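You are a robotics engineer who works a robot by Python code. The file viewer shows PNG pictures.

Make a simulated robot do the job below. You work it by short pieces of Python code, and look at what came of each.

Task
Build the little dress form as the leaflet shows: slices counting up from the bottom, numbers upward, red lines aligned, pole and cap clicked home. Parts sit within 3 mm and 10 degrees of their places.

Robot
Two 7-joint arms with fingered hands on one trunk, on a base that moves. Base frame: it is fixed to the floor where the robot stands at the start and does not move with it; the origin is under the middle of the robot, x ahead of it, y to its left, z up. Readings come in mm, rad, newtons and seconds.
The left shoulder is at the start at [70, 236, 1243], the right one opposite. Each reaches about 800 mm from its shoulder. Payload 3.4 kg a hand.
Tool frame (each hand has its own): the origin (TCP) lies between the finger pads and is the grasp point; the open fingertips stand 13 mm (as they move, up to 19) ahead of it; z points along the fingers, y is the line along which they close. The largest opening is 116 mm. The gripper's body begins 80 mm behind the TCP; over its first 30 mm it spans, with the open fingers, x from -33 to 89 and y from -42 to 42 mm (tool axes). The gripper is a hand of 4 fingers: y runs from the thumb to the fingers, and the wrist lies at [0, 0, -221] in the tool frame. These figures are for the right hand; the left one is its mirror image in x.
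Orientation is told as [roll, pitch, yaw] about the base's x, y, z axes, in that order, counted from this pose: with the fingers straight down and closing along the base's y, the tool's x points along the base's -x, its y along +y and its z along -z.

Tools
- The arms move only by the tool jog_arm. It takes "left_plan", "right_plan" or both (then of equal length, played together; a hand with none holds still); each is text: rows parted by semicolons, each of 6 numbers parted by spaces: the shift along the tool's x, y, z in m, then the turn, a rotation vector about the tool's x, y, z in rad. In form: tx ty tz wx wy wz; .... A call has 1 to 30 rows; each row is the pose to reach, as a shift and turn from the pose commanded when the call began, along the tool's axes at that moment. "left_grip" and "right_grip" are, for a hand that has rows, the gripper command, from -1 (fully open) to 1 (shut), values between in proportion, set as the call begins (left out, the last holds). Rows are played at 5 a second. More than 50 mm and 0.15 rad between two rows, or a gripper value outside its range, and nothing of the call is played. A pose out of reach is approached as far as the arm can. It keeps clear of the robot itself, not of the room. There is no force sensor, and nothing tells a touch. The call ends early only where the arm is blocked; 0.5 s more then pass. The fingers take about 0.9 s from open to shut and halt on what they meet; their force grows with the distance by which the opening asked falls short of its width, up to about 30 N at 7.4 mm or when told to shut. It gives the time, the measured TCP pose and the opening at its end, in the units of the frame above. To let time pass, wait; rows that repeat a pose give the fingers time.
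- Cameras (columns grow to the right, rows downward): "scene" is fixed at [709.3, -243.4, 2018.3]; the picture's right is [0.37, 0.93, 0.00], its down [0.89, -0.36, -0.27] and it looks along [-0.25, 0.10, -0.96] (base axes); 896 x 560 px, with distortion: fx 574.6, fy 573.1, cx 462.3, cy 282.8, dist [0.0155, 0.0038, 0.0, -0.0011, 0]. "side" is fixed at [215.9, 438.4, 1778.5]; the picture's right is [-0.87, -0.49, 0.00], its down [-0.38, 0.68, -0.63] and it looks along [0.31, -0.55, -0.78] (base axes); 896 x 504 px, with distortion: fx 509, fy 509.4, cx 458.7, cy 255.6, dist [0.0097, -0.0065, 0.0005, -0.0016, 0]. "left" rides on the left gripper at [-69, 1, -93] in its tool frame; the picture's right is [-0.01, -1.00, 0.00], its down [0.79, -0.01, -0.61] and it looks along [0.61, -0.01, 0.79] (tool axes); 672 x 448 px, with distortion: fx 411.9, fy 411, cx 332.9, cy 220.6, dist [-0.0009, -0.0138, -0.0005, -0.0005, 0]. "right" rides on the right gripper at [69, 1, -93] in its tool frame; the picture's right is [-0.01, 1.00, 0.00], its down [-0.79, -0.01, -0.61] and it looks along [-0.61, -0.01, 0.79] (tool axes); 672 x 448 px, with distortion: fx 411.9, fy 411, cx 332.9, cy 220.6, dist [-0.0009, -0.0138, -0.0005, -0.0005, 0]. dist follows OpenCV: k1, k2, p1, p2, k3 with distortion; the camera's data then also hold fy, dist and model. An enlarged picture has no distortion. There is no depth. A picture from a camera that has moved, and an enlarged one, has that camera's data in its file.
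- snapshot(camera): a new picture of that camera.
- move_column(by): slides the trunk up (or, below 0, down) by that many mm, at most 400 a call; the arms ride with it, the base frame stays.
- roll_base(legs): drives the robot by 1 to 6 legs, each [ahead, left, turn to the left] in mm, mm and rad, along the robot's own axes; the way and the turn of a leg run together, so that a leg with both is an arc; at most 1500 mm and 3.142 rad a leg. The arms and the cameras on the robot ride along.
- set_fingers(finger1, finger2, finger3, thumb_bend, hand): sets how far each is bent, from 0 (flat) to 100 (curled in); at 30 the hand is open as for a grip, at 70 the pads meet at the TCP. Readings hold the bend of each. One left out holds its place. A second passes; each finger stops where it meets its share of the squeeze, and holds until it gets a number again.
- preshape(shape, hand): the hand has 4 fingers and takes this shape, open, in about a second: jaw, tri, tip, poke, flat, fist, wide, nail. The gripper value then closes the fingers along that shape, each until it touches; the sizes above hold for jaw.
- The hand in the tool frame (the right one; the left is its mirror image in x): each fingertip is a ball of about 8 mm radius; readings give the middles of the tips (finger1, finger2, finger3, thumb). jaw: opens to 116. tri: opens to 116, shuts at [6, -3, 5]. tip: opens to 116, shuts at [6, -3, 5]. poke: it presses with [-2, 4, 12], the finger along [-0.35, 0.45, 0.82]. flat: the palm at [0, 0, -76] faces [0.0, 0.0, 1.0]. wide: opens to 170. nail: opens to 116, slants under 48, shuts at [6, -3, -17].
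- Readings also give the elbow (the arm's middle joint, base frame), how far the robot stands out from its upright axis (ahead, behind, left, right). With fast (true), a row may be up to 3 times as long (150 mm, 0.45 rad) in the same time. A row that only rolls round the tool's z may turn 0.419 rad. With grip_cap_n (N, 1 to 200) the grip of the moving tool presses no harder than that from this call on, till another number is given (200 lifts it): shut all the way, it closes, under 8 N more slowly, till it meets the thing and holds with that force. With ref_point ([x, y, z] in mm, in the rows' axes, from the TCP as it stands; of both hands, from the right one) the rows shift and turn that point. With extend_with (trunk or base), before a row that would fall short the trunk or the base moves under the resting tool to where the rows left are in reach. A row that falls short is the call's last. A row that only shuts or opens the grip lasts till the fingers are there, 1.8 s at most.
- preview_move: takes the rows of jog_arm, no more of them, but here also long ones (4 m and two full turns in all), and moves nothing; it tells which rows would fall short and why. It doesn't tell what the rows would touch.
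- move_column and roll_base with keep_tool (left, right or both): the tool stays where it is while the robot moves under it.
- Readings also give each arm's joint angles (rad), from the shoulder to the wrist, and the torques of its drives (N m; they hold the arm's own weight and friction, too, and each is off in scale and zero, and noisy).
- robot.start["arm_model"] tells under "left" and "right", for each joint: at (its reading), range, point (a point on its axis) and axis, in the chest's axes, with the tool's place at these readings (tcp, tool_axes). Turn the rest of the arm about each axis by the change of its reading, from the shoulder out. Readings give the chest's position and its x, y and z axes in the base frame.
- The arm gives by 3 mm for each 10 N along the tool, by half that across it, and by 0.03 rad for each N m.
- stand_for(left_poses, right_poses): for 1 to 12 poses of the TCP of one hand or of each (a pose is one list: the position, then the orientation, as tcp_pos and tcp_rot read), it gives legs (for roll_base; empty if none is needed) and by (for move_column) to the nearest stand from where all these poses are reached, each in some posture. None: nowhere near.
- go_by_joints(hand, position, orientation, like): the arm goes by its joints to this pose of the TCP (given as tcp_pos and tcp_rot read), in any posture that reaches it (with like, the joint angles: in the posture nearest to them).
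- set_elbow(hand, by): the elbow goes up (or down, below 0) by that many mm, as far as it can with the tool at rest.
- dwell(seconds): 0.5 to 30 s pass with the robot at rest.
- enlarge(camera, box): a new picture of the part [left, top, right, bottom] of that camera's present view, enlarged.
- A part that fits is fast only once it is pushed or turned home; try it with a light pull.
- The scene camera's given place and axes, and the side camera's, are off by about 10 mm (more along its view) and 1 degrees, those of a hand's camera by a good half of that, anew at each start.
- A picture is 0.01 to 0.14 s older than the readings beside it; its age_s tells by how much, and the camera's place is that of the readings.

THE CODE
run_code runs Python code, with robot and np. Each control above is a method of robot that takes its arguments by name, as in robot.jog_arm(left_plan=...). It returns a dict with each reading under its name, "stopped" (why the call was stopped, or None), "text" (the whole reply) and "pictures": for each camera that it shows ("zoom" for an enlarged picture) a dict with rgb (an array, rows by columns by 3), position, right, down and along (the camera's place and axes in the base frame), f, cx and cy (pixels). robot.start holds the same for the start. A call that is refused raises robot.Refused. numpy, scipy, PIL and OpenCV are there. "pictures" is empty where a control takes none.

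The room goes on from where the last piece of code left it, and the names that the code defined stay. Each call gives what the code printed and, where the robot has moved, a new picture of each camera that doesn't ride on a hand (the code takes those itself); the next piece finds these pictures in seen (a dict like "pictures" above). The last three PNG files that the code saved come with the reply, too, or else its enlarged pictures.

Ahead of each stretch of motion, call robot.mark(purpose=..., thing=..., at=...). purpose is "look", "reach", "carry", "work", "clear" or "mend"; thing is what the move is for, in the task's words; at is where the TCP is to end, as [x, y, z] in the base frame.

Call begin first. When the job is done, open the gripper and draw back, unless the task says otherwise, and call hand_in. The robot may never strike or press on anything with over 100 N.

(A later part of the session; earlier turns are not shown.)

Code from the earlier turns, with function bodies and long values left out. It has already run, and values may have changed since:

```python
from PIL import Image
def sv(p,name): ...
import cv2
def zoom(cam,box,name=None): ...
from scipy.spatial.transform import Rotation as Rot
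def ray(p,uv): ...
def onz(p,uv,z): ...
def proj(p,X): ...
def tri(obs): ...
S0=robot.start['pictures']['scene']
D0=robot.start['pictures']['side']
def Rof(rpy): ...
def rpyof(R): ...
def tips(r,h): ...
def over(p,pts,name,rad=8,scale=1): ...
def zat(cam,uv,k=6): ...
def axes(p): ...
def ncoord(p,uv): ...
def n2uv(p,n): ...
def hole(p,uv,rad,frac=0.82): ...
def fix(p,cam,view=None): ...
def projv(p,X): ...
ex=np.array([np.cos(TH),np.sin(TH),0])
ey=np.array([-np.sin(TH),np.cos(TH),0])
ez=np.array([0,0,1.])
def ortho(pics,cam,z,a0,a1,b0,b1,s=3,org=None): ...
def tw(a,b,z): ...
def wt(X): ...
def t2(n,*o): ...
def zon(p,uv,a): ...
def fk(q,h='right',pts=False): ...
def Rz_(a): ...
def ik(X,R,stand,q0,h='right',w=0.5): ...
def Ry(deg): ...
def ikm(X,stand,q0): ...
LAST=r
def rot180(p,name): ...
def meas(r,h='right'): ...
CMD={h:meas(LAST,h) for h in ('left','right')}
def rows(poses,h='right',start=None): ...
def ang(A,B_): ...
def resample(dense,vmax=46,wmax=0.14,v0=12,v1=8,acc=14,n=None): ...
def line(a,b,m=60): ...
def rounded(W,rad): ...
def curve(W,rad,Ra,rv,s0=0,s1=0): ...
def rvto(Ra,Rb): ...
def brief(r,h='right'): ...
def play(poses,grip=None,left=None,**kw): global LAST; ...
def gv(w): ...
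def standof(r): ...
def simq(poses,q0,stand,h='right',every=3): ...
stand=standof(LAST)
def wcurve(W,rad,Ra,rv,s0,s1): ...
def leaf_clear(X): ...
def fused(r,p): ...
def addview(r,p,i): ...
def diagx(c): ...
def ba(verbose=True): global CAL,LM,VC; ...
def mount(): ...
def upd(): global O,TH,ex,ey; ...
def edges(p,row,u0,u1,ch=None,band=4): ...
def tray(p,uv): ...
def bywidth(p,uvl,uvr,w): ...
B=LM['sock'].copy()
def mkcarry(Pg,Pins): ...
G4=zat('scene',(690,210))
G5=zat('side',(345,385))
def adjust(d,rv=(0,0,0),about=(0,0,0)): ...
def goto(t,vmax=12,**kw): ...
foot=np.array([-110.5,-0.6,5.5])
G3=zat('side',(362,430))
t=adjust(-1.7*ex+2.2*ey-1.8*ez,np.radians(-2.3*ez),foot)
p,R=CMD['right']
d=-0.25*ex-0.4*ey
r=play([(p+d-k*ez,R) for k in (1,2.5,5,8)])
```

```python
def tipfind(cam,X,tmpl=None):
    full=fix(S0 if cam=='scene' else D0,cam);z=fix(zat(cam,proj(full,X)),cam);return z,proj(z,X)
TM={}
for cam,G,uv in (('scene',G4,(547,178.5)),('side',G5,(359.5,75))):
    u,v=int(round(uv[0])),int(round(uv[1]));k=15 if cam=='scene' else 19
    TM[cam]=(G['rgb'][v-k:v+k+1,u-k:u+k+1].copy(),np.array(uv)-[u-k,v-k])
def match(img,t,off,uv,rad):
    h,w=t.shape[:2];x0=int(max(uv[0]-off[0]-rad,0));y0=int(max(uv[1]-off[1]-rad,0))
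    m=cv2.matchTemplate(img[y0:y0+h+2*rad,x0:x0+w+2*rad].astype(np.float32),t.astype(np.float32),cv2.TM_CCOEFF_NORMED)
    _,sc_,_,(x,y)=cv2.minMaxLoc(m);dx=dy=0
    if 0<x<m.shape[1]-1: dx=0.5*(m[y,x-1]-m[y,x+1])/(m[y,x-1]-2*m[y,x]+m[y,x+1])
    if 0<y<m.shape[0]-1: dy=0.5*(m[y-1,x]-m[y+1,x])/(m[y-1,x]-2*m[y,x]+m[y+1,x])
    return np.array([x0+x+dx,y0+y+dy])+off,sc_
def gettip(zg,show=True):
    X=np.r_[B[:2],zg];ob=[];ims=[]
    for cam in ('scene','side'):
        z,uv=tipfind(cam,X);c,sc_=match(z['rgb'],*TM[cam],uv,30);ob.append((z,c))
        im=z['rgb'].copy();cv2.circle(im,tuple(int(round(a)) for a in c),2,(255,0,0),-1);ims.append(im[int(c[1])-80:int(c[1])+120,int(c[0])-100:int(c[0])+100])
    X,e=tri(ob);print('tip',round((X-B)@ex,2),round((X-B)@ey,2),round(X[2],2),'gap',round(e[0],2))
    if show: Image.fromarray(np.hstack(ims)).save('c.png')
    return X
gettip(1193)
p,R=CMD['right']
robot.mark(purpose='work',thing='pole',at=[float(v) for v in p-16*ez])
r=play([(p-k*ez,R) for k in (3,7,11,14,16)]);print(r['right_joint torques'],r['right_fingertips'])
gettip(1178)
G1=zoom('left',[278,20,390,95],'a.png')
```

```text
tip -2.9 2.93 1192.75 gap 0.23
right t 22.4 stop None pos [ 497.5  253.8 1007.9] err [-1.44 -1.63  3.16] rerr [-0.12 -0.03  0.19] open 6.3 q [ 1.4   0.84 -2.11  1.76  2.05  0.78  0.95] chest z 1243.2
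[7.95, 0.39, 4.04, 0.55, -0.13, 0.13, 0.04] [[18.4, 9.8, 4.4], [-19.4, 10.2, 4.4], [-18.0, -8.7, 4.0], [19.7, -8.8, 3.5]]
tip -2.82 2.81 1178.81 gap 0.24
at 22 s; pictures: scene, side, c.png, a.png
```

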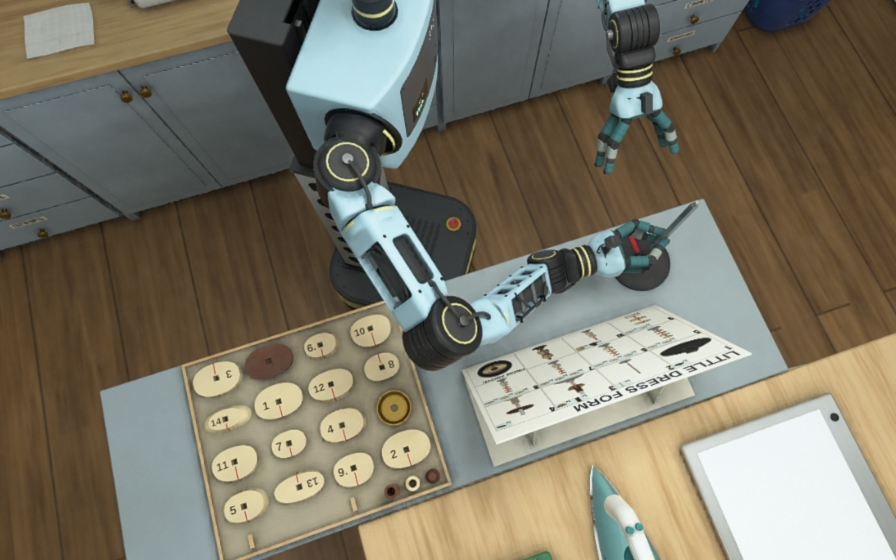

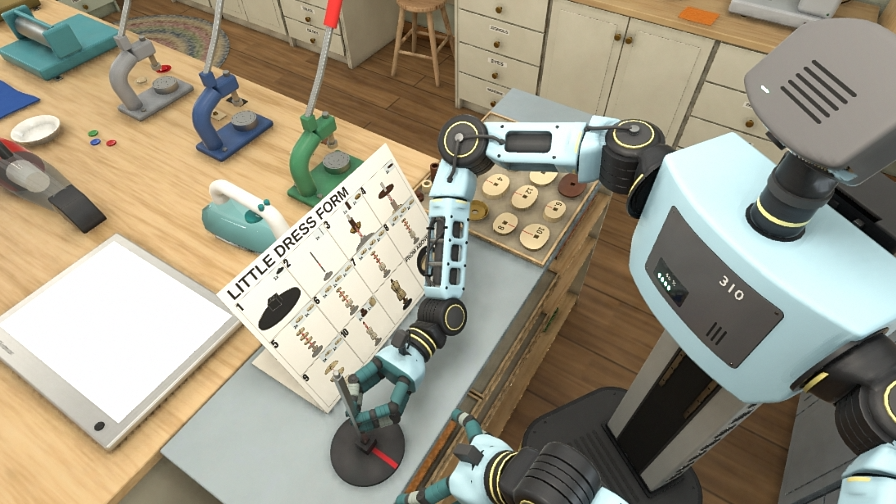

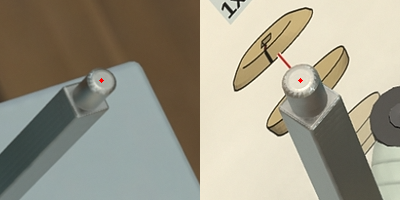

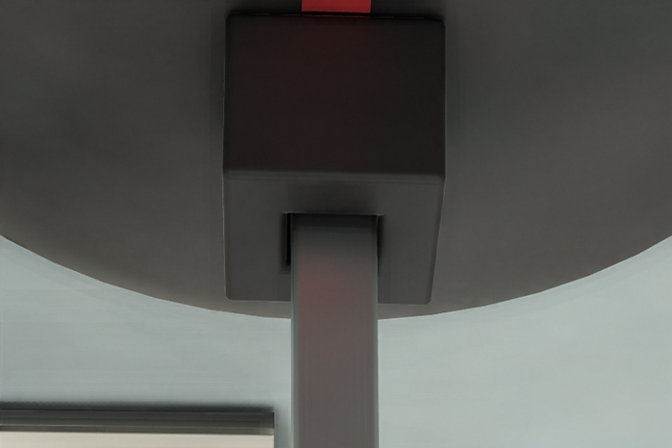

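```python
p,R=CMD['right']
robot.mark(purpose='work',thing='pole',at=[float(v) for v in p-6*ez])
r=play([(p-k*ez,R) for k in (2,4,6)]);print(r['right_joint torques'],r['right_fingertips'])
gettip(1176)
G1=zoom('left',[278,20,390,95],'a.png')
```

```text
right t 23.3 stop None pos [ 498.6  254.  1006.4] err [-0.34 -1.43  7.66] rerr [0.51 0.06 0.07] open 6.5 q [ 1.39  0.83 -2.1   1.75  2.04  0.78  0.97] chest z 1241.8
[2.69, -0.52, -0.52, 0.45, 0.62, -1.6, -0.03] [[18.4, 9.8, 4.4], [-19.2, 8.8, 3.5], [-18.0, -8.7, 4.0], [19.7, -8.8, 3.5]]
tip -1.58 -0.48 1179.07 gap 0.6
at 23 s; pictures: scene, side, c.png, a.png
```

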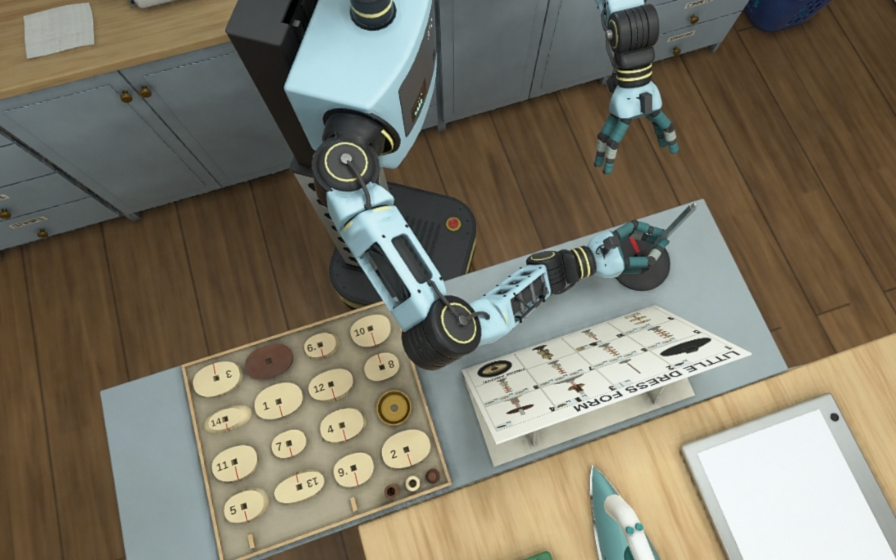

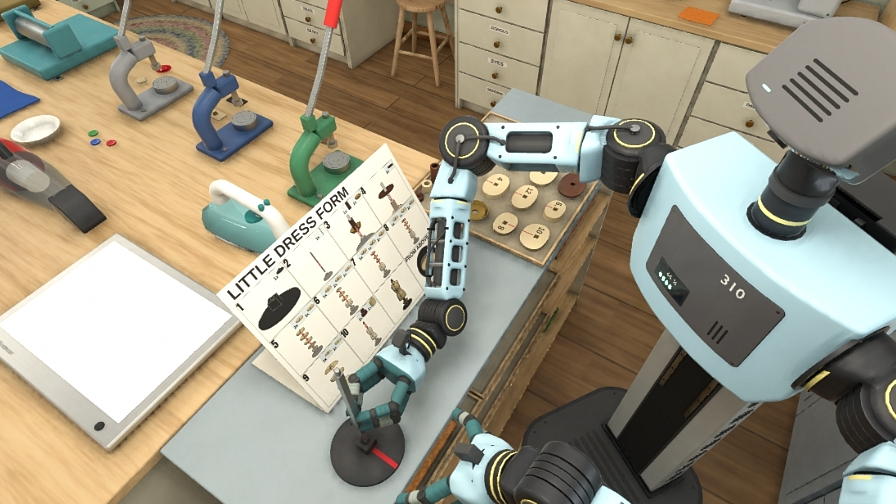

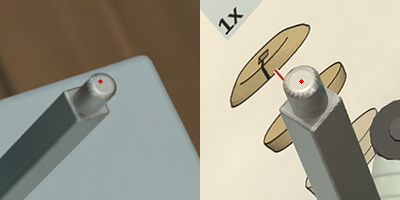

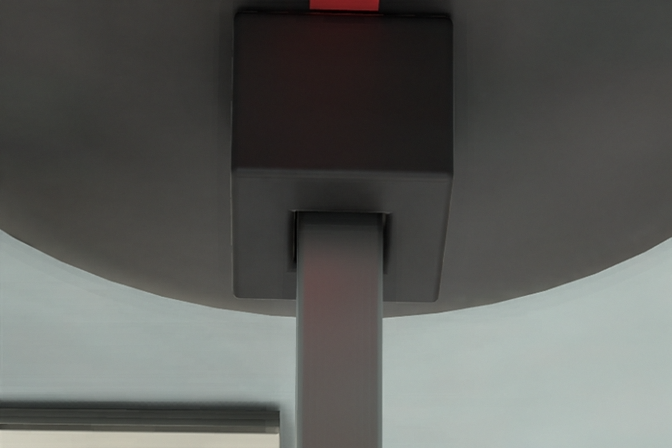

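```python
def wrench(r,tau0,h='right'):
    q=np.array(r[h+'_joint angles']);X,Rt,P,AX=fk(q,h,True);Q=Rz_(standof(r)[2])
    J=np.r_[(Q@np.cross(AX,X-P).T)/1000,Q@AX.T];dt=np.array(r[h+'_joint torques'])-tau0
    return -np.linalg.lstsq(J[:3].T,dt,rcond=None)[0]
tau0=np.array([9.71,1.08,5.56,0.78,-0.45,0.56,0.04]);print(wrench(r,tau0))
t=adjust(-7*ez,np.radians(-0.7*ex),(0,0,6))
r=goto(t,vmax=3);print(wrench(r,tau0),r['right_fingertips'])
gettip(1177)
G1=zoom('left',[278,20,390,95],'a.png')
```

```text
[ 1.3  -4.28 14.25]
right t 24.1 stop None pos [ 499.1  254.8 1004.5] err [ 0.16 -0.63 12.69] rerr [ 1.26 -0.49 -0.04] open 6.6 q [ 1.38  0.83 -2.1   1.74  2.03  0.78  0.97] chest z 1242.5
clock: 24.1
left_tcp_pos: [339.4, 266.3, 1067.0]
left_tcp_rot: [-0.004, 0.699, 3.093]
left_opening: 115.8
left_shape: jaw
left_bend: [30.0, 30.0, 30.0, 30.0]
left_fingertips: [[-18.8, 66.4, 5.0], [19.9, 66.2, 5.0], [19.3, -66.5, 5.3], [-18.7, -65.9, 4.3]]
left_joint angles: [1.274, 0.728, -1.25, 1.895, -1.838, 1.061, 1.712]
left_joint torques: [10.03, 0.05, 5.55, 1.37, -0.08, -0.56, -0.01]
left_elbow: [-101.5, 296.4, 1187.5]
right_tcp_pos: [499.1, 254.8, 1004.5]
right_tcp_rot: [1.68, 1.551, 0.022]
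right_opening: 6.6
right_shape: jaw
right_bend: [69.0, 69.0, 70.0, 68.0]
right_fingertips: [[18.4, 9.8, 4.4], [-18.8, 10.2, 4.4], [-18.0, -8.7, 4.0], [19.6, -7.6, 2.7]]
right_joint angles: [1.379, 0.826, -2.101, 1.735, 2.03, 0.782, 0.972]
right_joint torques: [-3.66, 0.44, -6.39, -0.74, 1.96, -3.32, 0.03]
right_elbow: [551.8, -194.4, 1190.6]
right joints allow a turn about the tool's z of: [2.094, -4.189]
trunk travel left (down, up): [-750.0, 190.0]
robot x, y, heading: [57.6, -165.8, 0.945]
stands out: [620.0, 263.0, 467.0, 496.0]
chest position: [52.4, -167.8, 1242.5]
chest axes: [[0.5864, 0.81, 0.0021], [-0.81, 0.5864, -0.0002], [-0.0014, -0.0016, 1.0]]
Traceback (most recent call last):
  File "code41", line 8, in <module>
    r=goto(t,vmax=3);print(wrench(r,tau0),r['right_fingertips'])
  File "code36", line 6, in goto
    return play(resample(line(CMD['right'],t),vmax=vmax,wmax=0.14*vmax/46,v0=min(vmax,8),v1=min(vmax,4),acc=max(3,vmax/3)),**kw)
  File "code21", line 49, in play
    if r['stopped'] or np.linalg.norm(meas(r)[0]-ch[-1][0])>8: print(r['text']);raise RuntimeError('short')
                                                                                ^^^^^^^^^^^^^^^^^^^^^^^^^^^
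RuntimeError: short
at 24 s; pictures: scene, side
```

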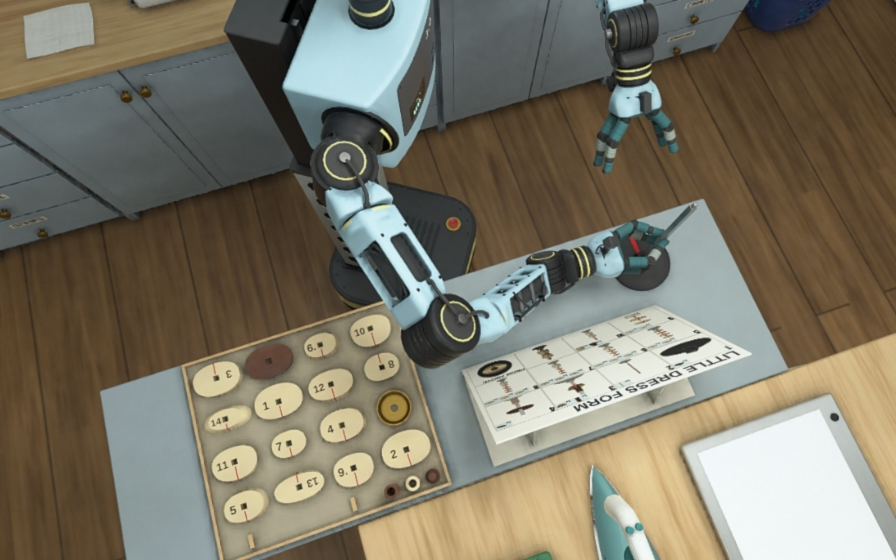

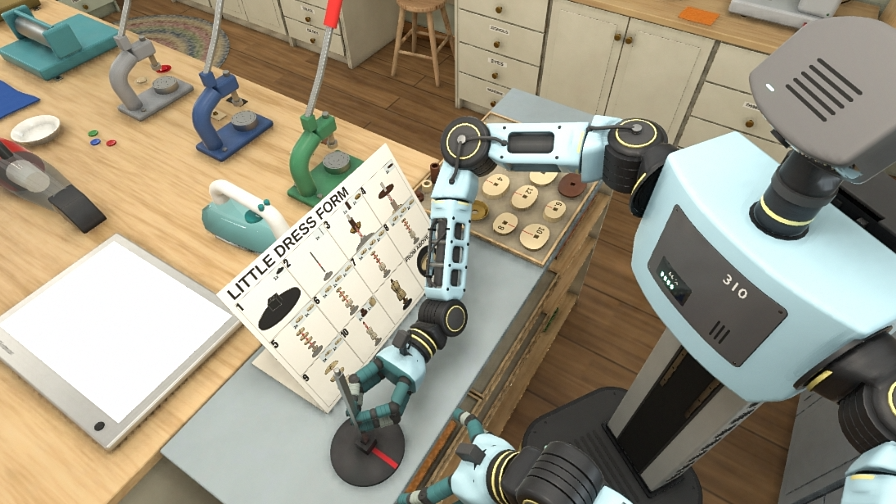

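```python
r=LAST;print(wrench(r,tau0));gettip(1178)
G1=zoom('left',[278,20,390,95],'a.png');sv(robot.snapshot(camera='right')['pictures']['right'],'b.png')
```

```text
[-0.07 -3.9  26.33]
tip -2.16 3.37 1186.11 gap 2.61
at 24 s; pictures: c.png, a.png, b.png
```

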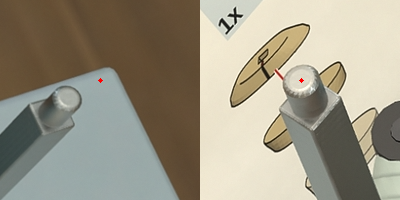

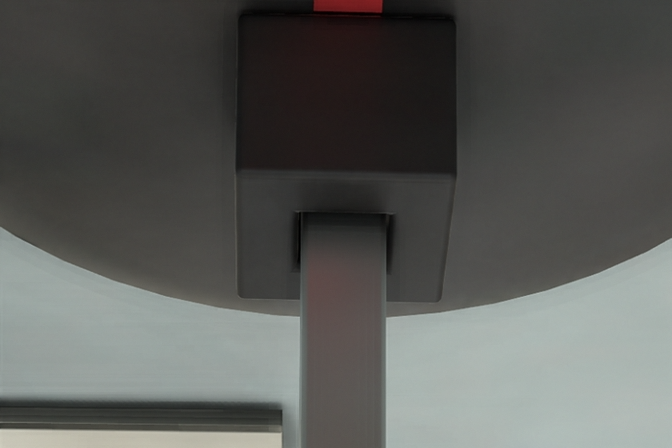

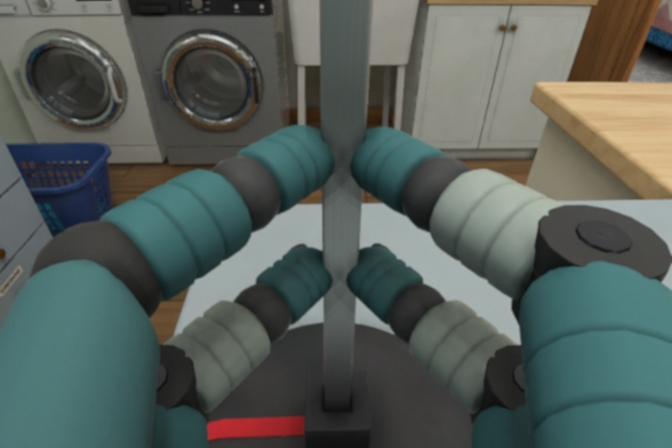

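```python
z,uv=tipfind('scene',np.r_[B[:2],1178]);c,_=match(z['rgb'],*TM['scene'],uv,30)
c=np.floor(c)+np.array([69-100,97-80]);u,v=int(c[0]),int(c[1]);k=22
TM['scene']=(z['rgb'][v-k:v+k+1,u-k:u+k+1].copy(),np.array([k+0.,k+0.]))
gettip(1178)
def play(poses,grip=None,left=None,tol=8,**kw):
    global LAST
    i=0
    while i<len(poses):
        ch=poses[i:i+30];a=dict(right_plan=rows(ch))
        if left is not None: a['left_plan']=rows(left[i:i+30],'left')
        if grip is not None and i==0: a['right_grip']=float(grip)
        r=robot.jog_arm(**a,**kw);LAST=r;CMD['right']=ch[-1]
        if left is not None: CMD['left']=left[i:i+30][-1]
        brief(r);i+=30
        if r['stopped'] or np.linalg.norm(meas(r)[0]-ch[-1][0])>tol: print(r['text']);raise RuntimeError('short')
    return r
SB0=zat('side',(367,445))
t=adjust(18.5*ez,np.radians(0.7*ex),(0,0,6))
robot.mark(purpose='work',thing='pole',at=[float(v) for v in t[0]])
r=goto(t,vmax=6);print(wrench(r,tau0),r['right_fingertips'])
gettip(1180)
G1=zoom('left',[278,5,390,80],'a.png')
SB1=zat('side',(367,445));Image.fromarray(np.hstack([SB0['rgb'][:,200:700],SB1['rgb'][:,200:700]])).save('b.png')
```

```text
tip -0.68 -0.33 1178.56 gap 0.01
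right t 25.2 stop None pos [ 498.5  252.9 1006.4] err [-0.44 -2.53 -3.84] rerr [-0.44 -0.11  0.01] open 6.7 q [ 1.41  0.84 -2.12  1.78  2.06  0.78  0.94] chest z 1243.6
[-1.19 -0.5  -4.36] [[18.4, 9.8, 4.4], [-18.8, 10.2, 4.4], [-18.0, -8.7, 4.0], [18.6, -7.5, 3.0]]
tip -0.58 -0.23 1178.55 gap 0.0
at 25 s; pictures: scene, side, c.png, a.png, b.png
```

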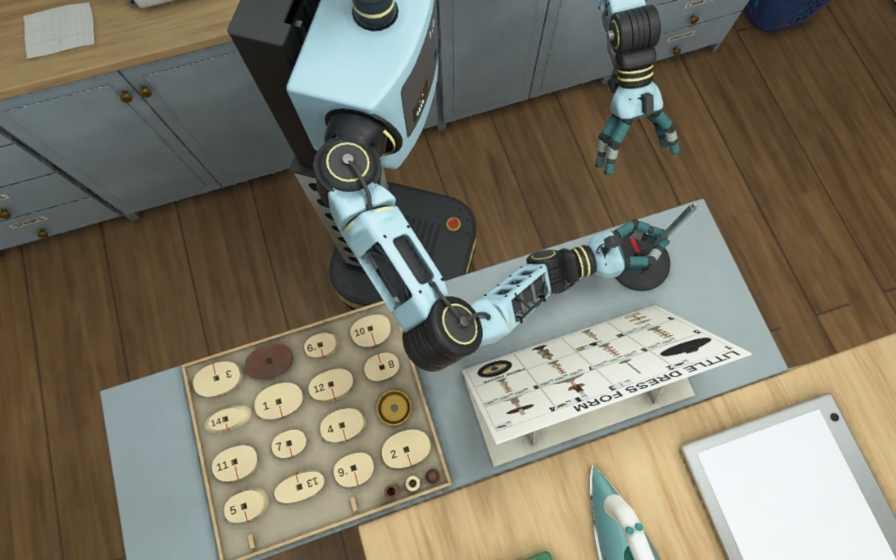

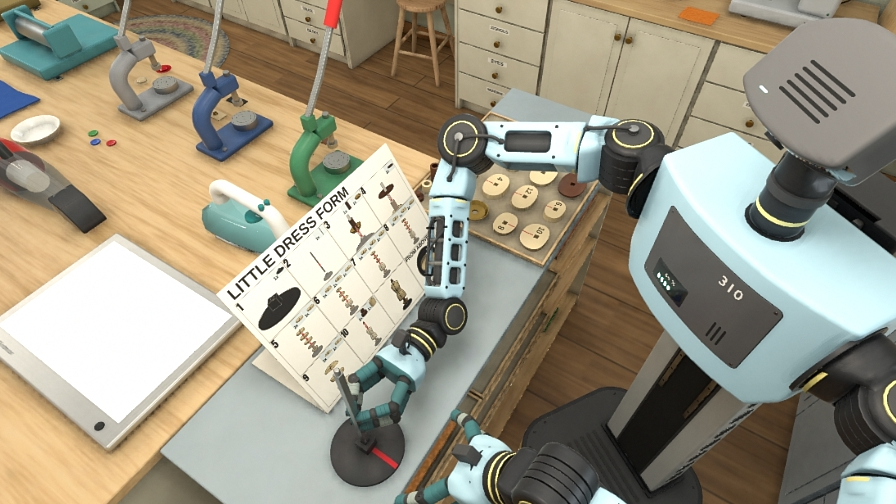

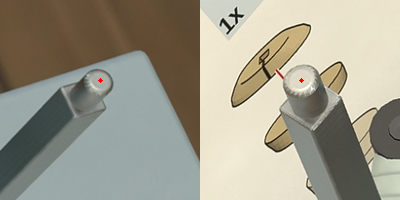

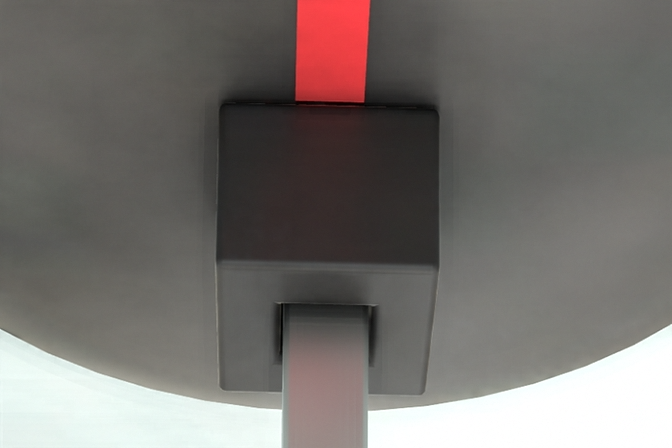

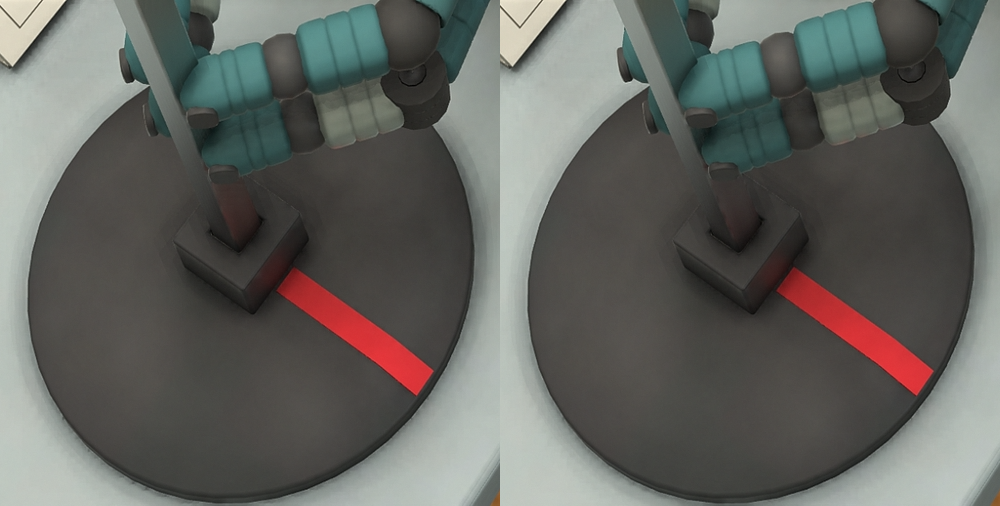

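```python
PT=gettip(1178.5,False)
CMD['right']=(CMD['right'][0]+np.array([-1.0,-1.0,0.8]),CMD['right'][1])
ZG=902.6
p,R=CMD['right'];Pd=tw(163.3,0.2,ZG);Rd=Ry(0)
w0=p-221*R[:,2];w1=Pd+221*ez
dense=wcurve([w0-4*ez,w0-4*ez-45*ey,[545,-150,1110],w1+[0,0,70],w1],[30,100,60],R,rvto(R,Rd),35,70)
path=[(p-3.5*ez,R),(p-4*ez,R)]+resample(dense,v0=10,v1=5)
print(len(path),np.degrees(rvto(R,Rd)))
HP=np.array([[19,50,12],[-19,50,12],[19,-50,12],[-19,-50,12],[19,62,-35],[-19,62,-35],[19,-62,-35],[-19,-62,-35],[89,15,-85],[89,-15,-85],[-60,0,-120],[0,0,-221.]])
def check(path):
    out=[]
    for p,R in path:
        pts=p+HP@R.T;out.append((leaf_clear(pts).min(),pts[:,2].min(),np.hypot(*(pts[:,:2]-B[:2]).T).min()))
    o=np.array(out);print('leaflet',o[:,0].min().round(),'\nzmin',o[:,1].round(),'\npole',o[:,2].round())
check(path)
q2=simq(path,LAST['right_joint angles'],stand,every=3)
print(robot.preview_move(right_plan=rows(path))['text'])
```

```text
tip -0.58 -0.22 1178.55 gap 0.0
23 [-73.99 -63.94  70.67]
leaflet 23.0 
zmin [949. 948. 948. 950. 954. 961. 961. 951. 940. 930. 921. 913. 907. 904. 903. 905. 911. 920. 932. 943. 923. 900. 891.] 
pole [ 50.  50.  50.  58.  68.  79.  93. 110. 130. 153. 179. 207. 238. 270. 305. 342. 382. 420. 458. 497. 522. 525. 525.]
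0 [ 498.  254. 1008.] [ 1.4   0.83 -2.12  1.75  2.05  0.78  0.96] 0.0 [ 552. -197. 1195.]
3 [ 497.  217. 1008.] [ 1.41  0.95 -2.15  1.88  2.    0.79  0.95] 0.0 [ 558. -229. 1200.]
6 [478. 147. 993.] [ 1.59  1.24 -2.28  2.07  1.73  0.38  0.91] 0.0 [ 555. -307. 1228.]
9 [471.  69. 967.] [ 1.96  1.51 -2.56  2.18 -0.68  0.16  2.99] 0.7 [ 530. -376. 1234.]
12 [483. -26. 944.] [-0.05  1.9  -0.63  2.24 -0.67  0.33  2.81] 0.0 [ 516. -381. 1316.]
15 [ 517. -135.  934.] [ 0.04  2.17 -0.82  2.26 -0.76  0.46  2.6 ] 0.0 [ 488. -376. 1381.]
18 [ 570. -253.  948.] [ 0.08  2.38 -1.02  2.23 -0.9   0.51  2.35] 0.0 [ 454. -369. 1426.]
21 [ 599. -319.  912.] [ 0.06  2.28 -1.18  2.1  -1.    0.43  2.21] 0.0 [ 469. -378. 1403.]
22 [ 599. -319.  903.] [ 0.03  2.26 -1.17  2.08 -1.01  0.41  2.23] 0.0 [ 475. -377. 1397.]
every row is in reach
right fingertips at the last pose, as now bent (base frame): [[580.0, -308.0, 898.0], [618.0, -310.0, 898.0], [618.0, -329.0, 898.0], [580.0, -326.0, 899.0]]
at 25 s; pictures: scene, side, 180_zoom.png, 181_zoom.png
```

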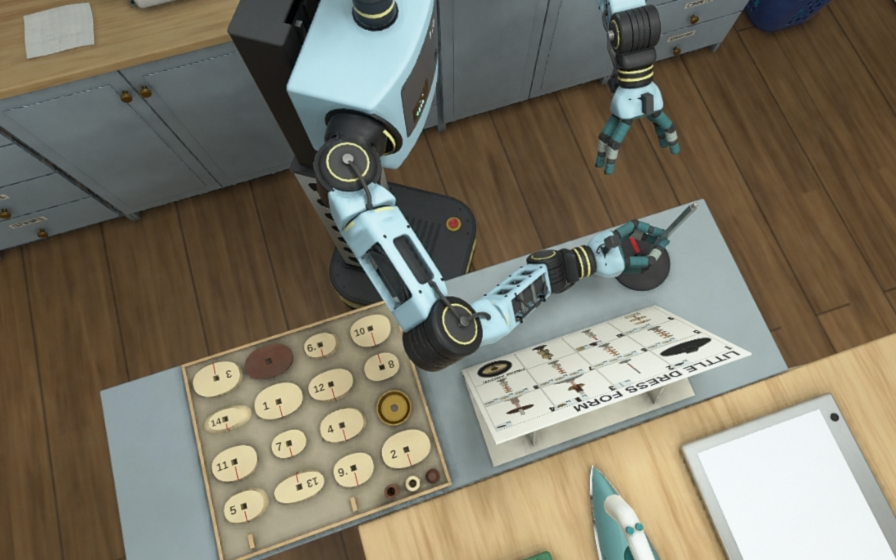

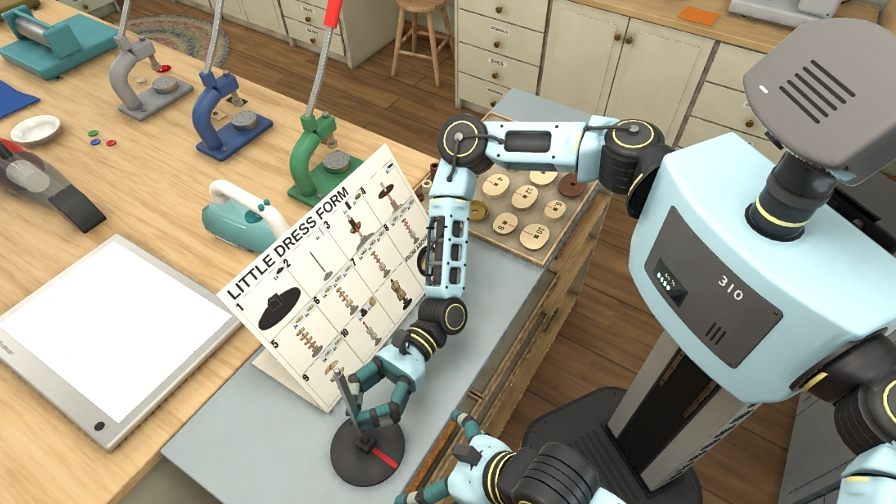

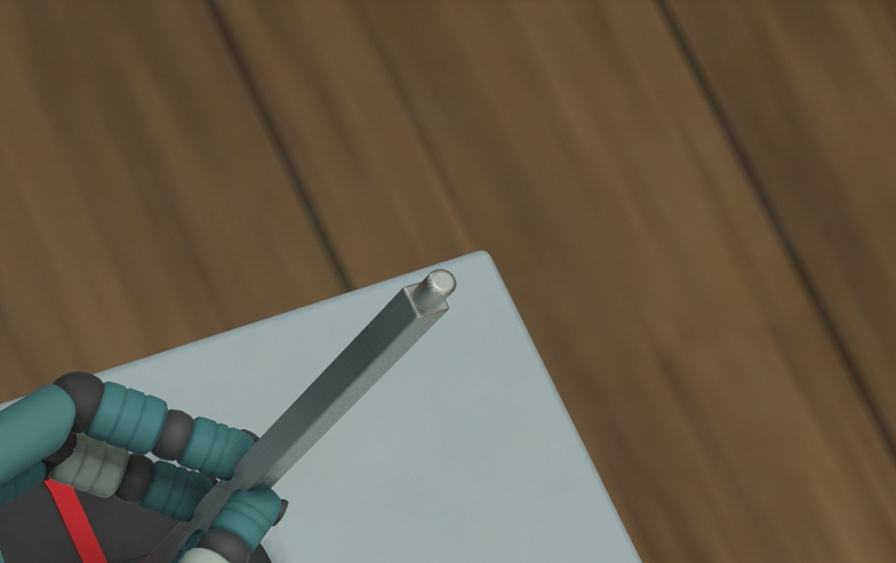

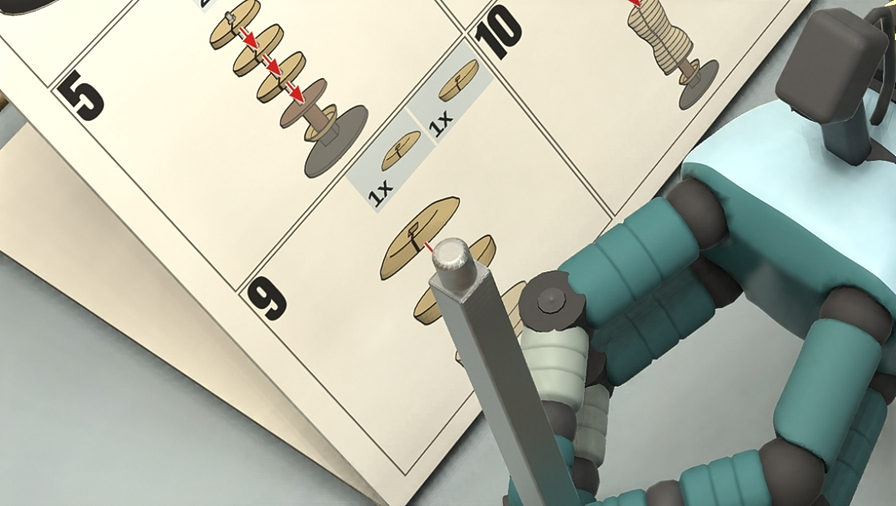

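```python
def sm(u): u=np.clip(u,0,1);return 0.6*u+0.4*(3*u*u-2*u**3)
p,R=CMD['right'];Pd=tw(163.3,0.2,ZG+25)
w0=p-221*R[:,2]-4*ez;w1=Pd+221*ez
P,s=rounded([w0,w0-60*ey+8*ez,[535,-210,1110],w1+[0,0,45],w1],[40,100,45])
Rmid=Ry(-90);rv1=rvto(R,Rmid)
dense=[]
for w,k in zip(P,s):
    Rk=Rz_(np.pi/2*sm((k-200)/(s[-1]-230)))@Rot.from_rotvec(rv1*sm((k-110)/(s[-1]-140))).as_matrix()@R
    dense.append((w+221*Rk[:,2],Rk))
path=[(p-3.5*ez,R),(p-4*ez,R)]+resample(dense,v0=10,v1=5)
print(len(path));check(path)
q2=simq(path,LAST['right_joint angles'],stand,every=2)
print(robot.preview_move(right_plan=rows(path))['text'])
```

```text
25
leaflet 44.0 
zmin [949. 948. 950. 954. 965. 979. 981. 977. 960. 948. 939. 931. 924. 920. 917. 915. 915. 916. 920. 925. 932. 940. 944. 926. 916.] 
pole [ 50.  50.  50.  58.  82. 111. 137. 165. 195. 225. 242. 261. 283. 308. 333. 360. 386. 412. 434. 454. 474. 495. 514. 524. 525.]
0 [ 498.  254. 1008.] [ 1.4   0.83 -2.12  1.75  2.05  0.78  0.96] 0.0 [ 552. -197. 1195.]
2 [ 497.  242. 1009.] [ 1.4   0.87 -2.13  1.8   2.04  0.79  0.95] 0.0 [ 555. -208. 1197.]
4 [ 501.  178. 1024.] [ 1.45  1.12 -2.19  2.02  1.93  0.77  0.94] 0.0 [ 558. -274. 1210.]
6 [ 521.  107. 1017.] [ 1.53  1.46 -2.22  2.19  1.89  0.45  0.9 ] 0.0 [ 536. -363. 1225.]
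8 [527.  47. 983.] [ 1.29  1.68 -1.93  2.27  2.36  0.11  0.39] 0.2 [ 505. -414. 1236.]
10 [501.  -4. 962.] [ 0.87  1.8  -1.52  2.3   2.23 -0.16  0.45] 0.0 [ 493. -428. 1267.]
12 [483. -60. 947.] [ 0.85  1.9  -1.5   2.31  2.18 -0.42  0.35] 0.0 [ 477. -441. 1287.]
14 [ 477. -119.  938.] [ 0.82  1.99 -1.47  2.31  2.11 -0.65  0.2 ] 0.0 [ 462. -450. 1305.]
16 [ 486. -177.  934.] [ 0.79  2.08 -1.44  2.3   2.02 -0.81  0.02] 0.0 [ 448. -456. 1323.]
18 [ 510. -229.  937.] [ 0.77  2.16 -1.42  2.28  1.92 -0.91 -0.19] 0.0 [ 433. -460. 1338.]
20 [ 547. -273.  946.] [ 0.77  2.23 -1.4   2.25  1.82 -0.95 -0.43] 0.0 [ 418. -464. 1352.]
22 [ 592. -310.  956.] [ 0.79  2.28 -1.42  2.18  1.75 -0.92 -0.7 ] 0.0 [ 405. -468. 1357.]
24 [ 599. -319.  928.] [ 0.78  2.22 -1.5   2.12  1.71 -0.85 -0.72] 0.0 [ 419. -465. 1347.]
every row is in reach
right fingertips at the last pose, as now bent (base frame): [[580.0, -308.0, 923.0], [618.0, -310.0, 923.0], [618.0, -329.0, 923.0], [580.0, -326.0, 924.0]]
at 25 s; pictures: scene, side
```

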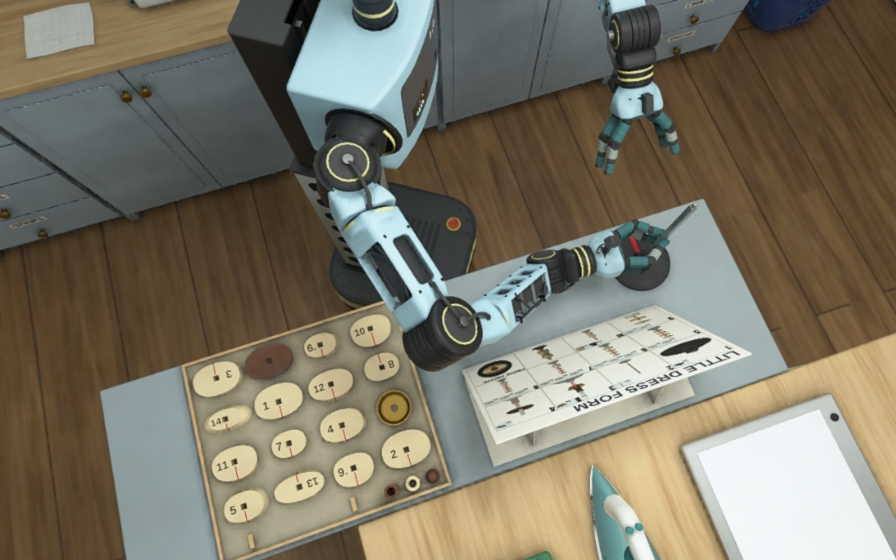

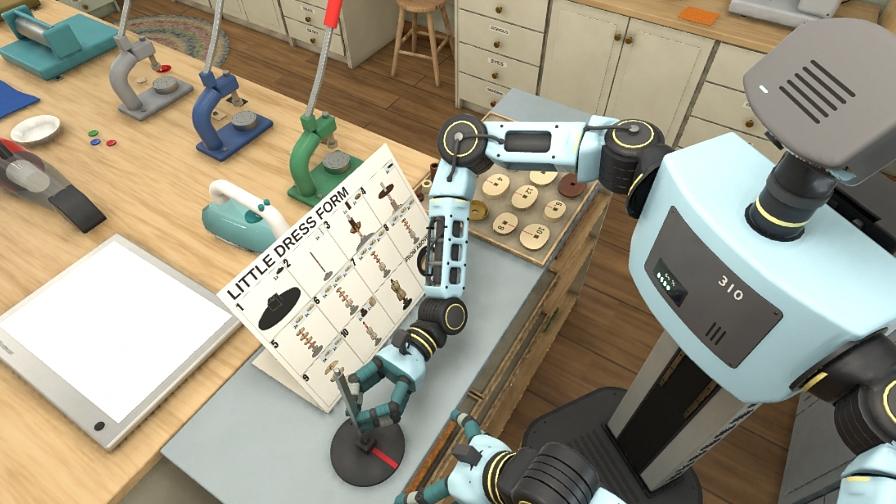

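```python
def simall(path,q0,stand):
    q=np.array(q0);Q=[];E=[]
    for p_,R_ in path:
        q,e,el=ik(p_,R_,stand,q,w=2);Q.append(q);E.append(e)
    return np.array(Q),np.array(E)
def mk(sp,sy,wm,yaw_end=np.pi/2):
    P,s=rounded([w0,w0-60*ey+15*ez,wm,w1+[0,0,45],w1],[40,100,45]);dense=[]
    for w,k in zip(P,s):
        Rk=Rz_(yaw_end*sm((k-sy)/(s[-1]-sy-30)))@Rot.from_rotvec(rv1*sm((k-sp)/(s[-1]-sp-30))).as_matrix()@R
        dense.append((w+221*Rk[:,2],Rk))
    return [(p-3.5*ez,R),(p-4*ez,R)]+resample(dense,v0=10,v1=5)
for sp,sy,wm in [(150,60,[550,-210,1130]),(200,100,[550,-210,1130]),(200,150,[550,-230,1130]),(240,180,[550,-230,1130])]:
    path=mk(sp,sy,wm);Q,E=simall(path,LAST['right_joint angles'],stand)
    pts=np.array([p_+HP@R_.T for p_,R_ in path])
    print(sp,sy,len(path),'q6min',np.abs(Q[:,5]).min().round(2),'q7max',Q[:,6].max().round(2),'step',np.abs(np.diff(Q,axis=0)).max(0),'E',E.max().round(1),'leaf',leaf_clear(pts.reshape(-1,3)).min().round(),'z',pts[:-2,:,2].min().round(),'pole',np.hypot(*(pts[4:].reshape(-1,3)[:,:2]-B[:2]).T).min().round())
```

```text
150 60 24 q6min 0.44 q7max 2.99 step [0.22 0.15 0.21 0.12 0.53 0.12 0.47] E 0.1 leaf 53.0 z 930.0 pole 81.0
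200 100 25 q6min 0.48 q7max 2.93 step [0.1  0.18 0.12 0.13 0.5  0.12 0.44] E 0.1 leaf 58.0 z 937.0 pole 79.0
200 150 26 q6min 0.45 q7max 2.86 step [0.14 0.19 0.15 0.12 0.45 0.13 0.4 ] E 0.1 leaf 58.0 z 932.0 pole 78.0
240 180 27 q6min 0.46 q7max 2.73 step [0.13 0.21 0.15 0.12 0.45 0.12 0.43] E 0.0 leaf 62.0 z 937.0 pole 78.0
at 25 s; pictures: none, as the robot has not moved
```

```python
path=mk(240,180,[550,-230,1130])
txt=robot.preview_move(right_plan=rows(path))['text'];print(txt);assert 'every row' in txt
robot.mark(purpose='reach',thing='brass dish',at=[float(v) for v in path[-1][0]])
r=play(path,grip=gv(66));print(r['right_fingertips'],r['right_elbow'])
R6=robot.snapshot(camera='right')['pictures']['right'];sv(R6,'a.png')
gettip(1178.5)
```

```text
every row is in reach
right fingertips at the last pose, as now bent (base frame): [[580.0, -308.0, 923.0], [618.0, -310.0, 923.0], [618.0, -329.0, 923.0], [580.0, -326.0, 924.0]]
right t 31.4 stop None pos [ 598.6 -320.   928.9] err [ 0.09 -0.52  1.3 ] rerr [ 0.18  0.22 -0.27] open 65.9 q [ 0.65  2.24 -1.43  2.12 -1.36  0.77  2.4 ] chest z 1243.1
[[18.4, 40.5, 5.4], [-19.6, 41.3, 5.3], [-19.2, -41.2, 5.2], [19.0, -40.4, 5.7]] [422.4, -451.0, 1363.3]
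tip 0.5 -4.63 1175.49 gap 2.78
at 31 s; pictures: scene, side, a.png, c.png
```

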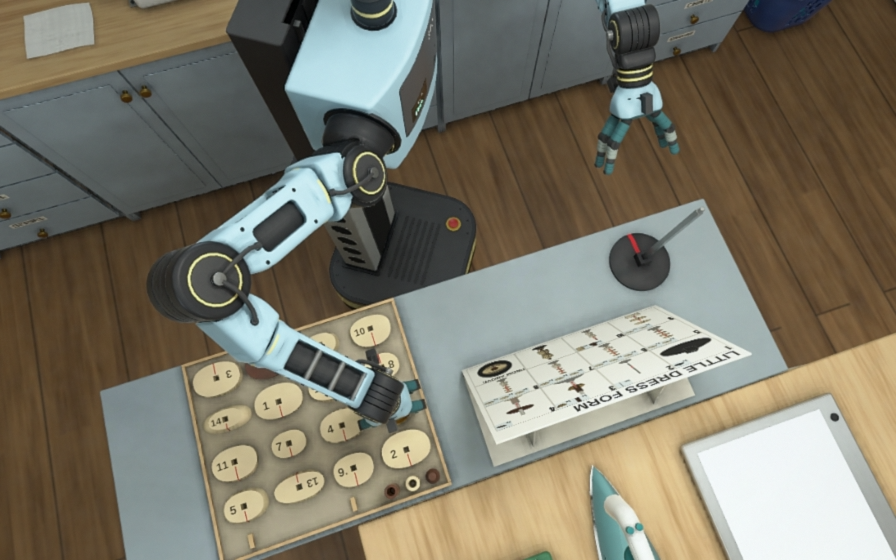

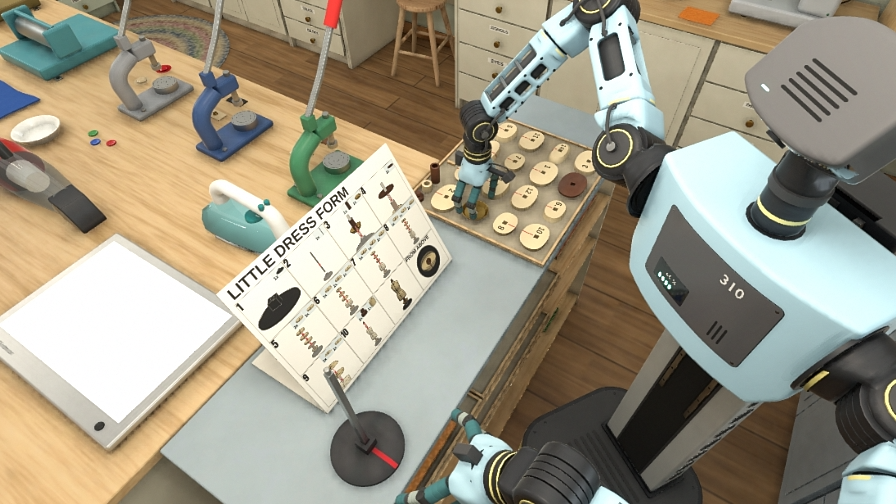

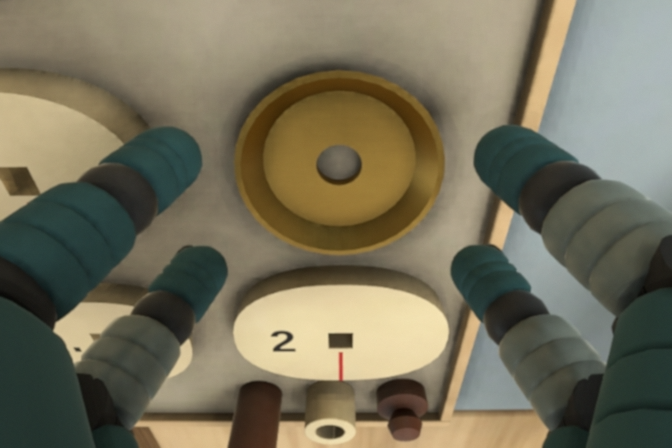

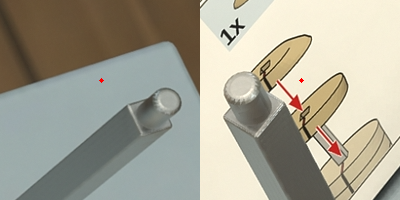

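```python
def gettip2(Xg,rad=25,show='c.png'):
    ob=[];ims=[]
    for cam in ('scene','side'):
        z,uv=tipfind(cam,Xg);c,sc_=match(z['rgb'],*TM[cam],uv,rad);ob.append((z,c))
        im=z['rgb'].copy();cv2.circle(im,tuple(int(round(a)) for a in c),2,(255,0,0),-1);ims.append(im[int(c[1])-80:int(c[1])+120,int(c[0])-100:int(c[0])+100])
    X,e=tri(ob);print('tip',round((X-B)@ex,2),round((X-B)@ey,2),round(X[2],2),'gap',round(e[0],2))
    if show: Image.fromarray(np.hstack(ims)).save(show)
    return X
X=gettip2(np.r_[B[:2],1178.5]+12*ex+14*ey)
SB2=zat('side',(367,445));Image.fromarray(np.hstack([SB1['rgb'][:,200:700],SB2['rgb'][:,200:700]])).save('b.png')
L3=robot.snapshot(camera='left')['pictures']['left'];G1=zoom('left',[278,5,390,80]);Image.fromarray(np.hstack([L3['rgb'],G1['rgb']])).save('a.png')
```

```text
tip 12.17 9.84 1177.78 gap 2.96
at 31 s; pictures: c.png, b.png, a.png
```

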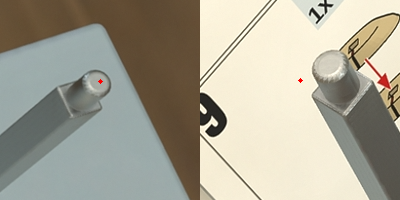

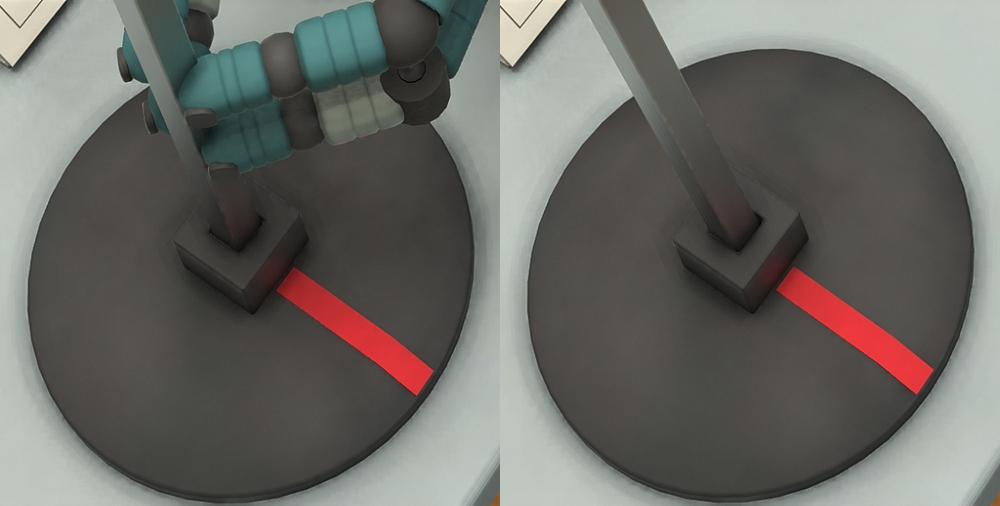

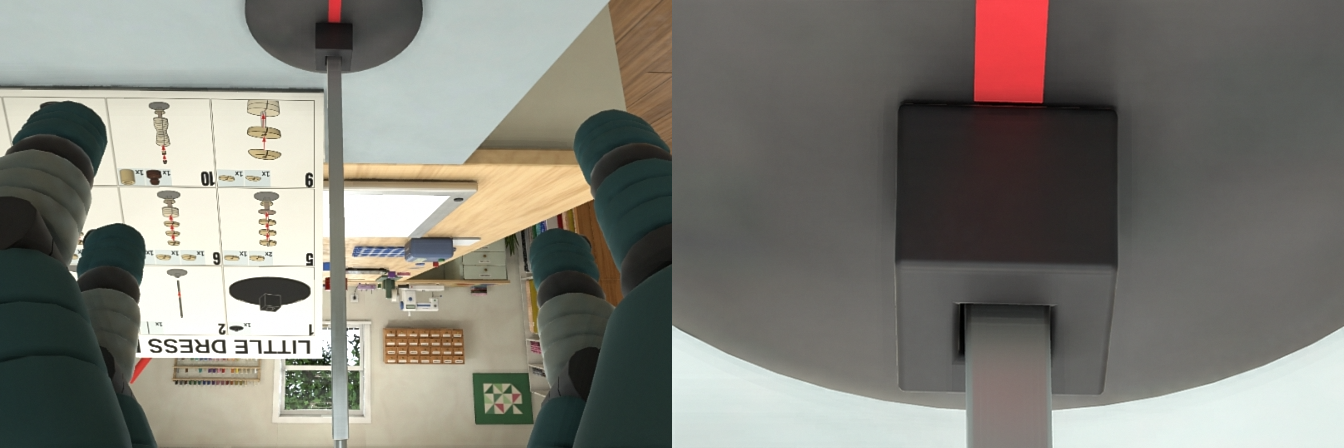

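```python
rot180(zoom('left',[110,95,215,190]),'a.png');rot180(zoom('left',[215,95,320,190]),'b.png');rot180(zoom('left',[225,255,325,330]),'c.png')
ob=[]
for cam,d in (('scene',(-4,1.5)),('side',(29,-14))):
    z,uv=tipfind(cam,np.r_[B[:2],1178.5]+12*ex+14*ey);c,_=match(z['rgb'],*TM[cam],uv,25);ob.append((z,np.floor(c)+d))
X,e=tri(ob);print((X-B)@ex,(X-B)@ey,X[2],e)
```

```text
10.591177902931337 5.95535129292381 1179.1080960653553 [np.float64(0.3802527455397849), np.float64(0.3802527455398837)]
at 31 s; pictures: a.png, b.png, c.png
```

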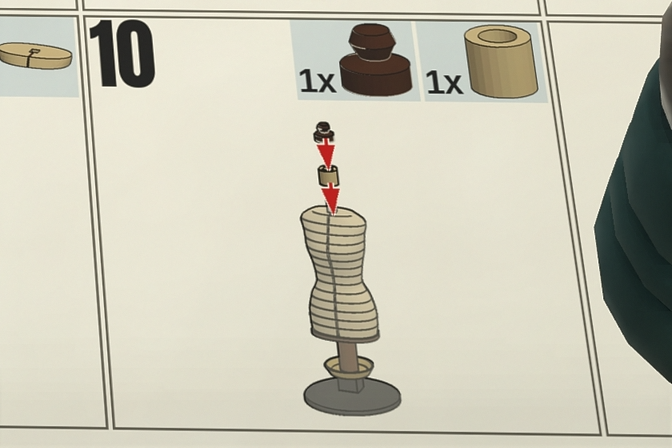

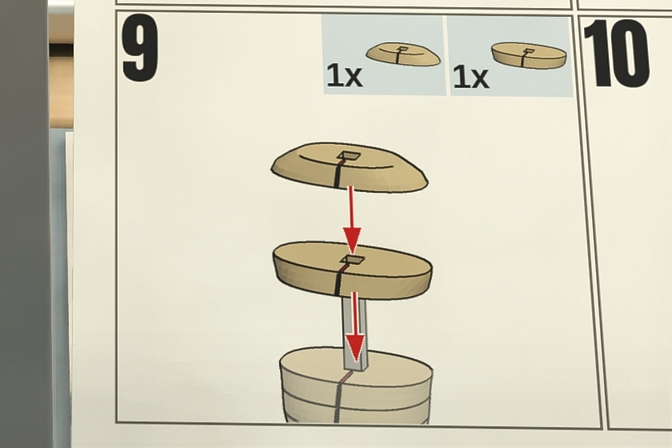

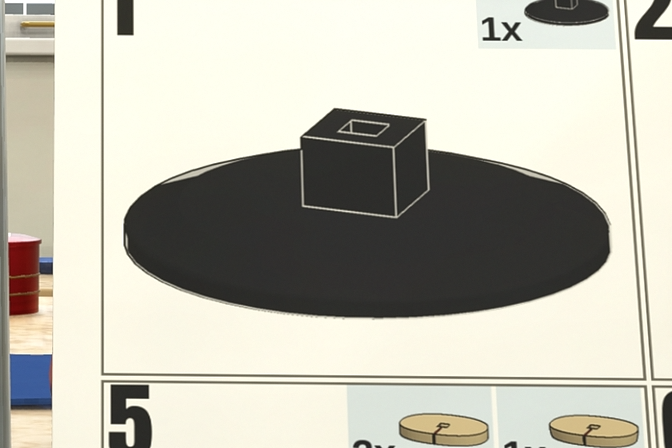

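```python
P5=zoom('left',[212,183,324,268]);P9=zoom('left',[212,100,324,175])
a=P5['rgb'][::-1,::-1];b=P9['rgb'][::-1,::-1]
Image.fromarray(a).save('a.png')
Image.fromarray(cv2.resize(a[100:400,220:470],None,fx=3,fy=3,interpolation=cv2.INTER_CUBIC)).save('b.png')
Image.fromarray(cv2.resize(b[60:400,250:470],None,fx=3,fy=3,interpolation=cv2.INTER_CUBIC)).save('c.png')
```

```text
at 31 s; pictures: a.png, b.png, c.png
```

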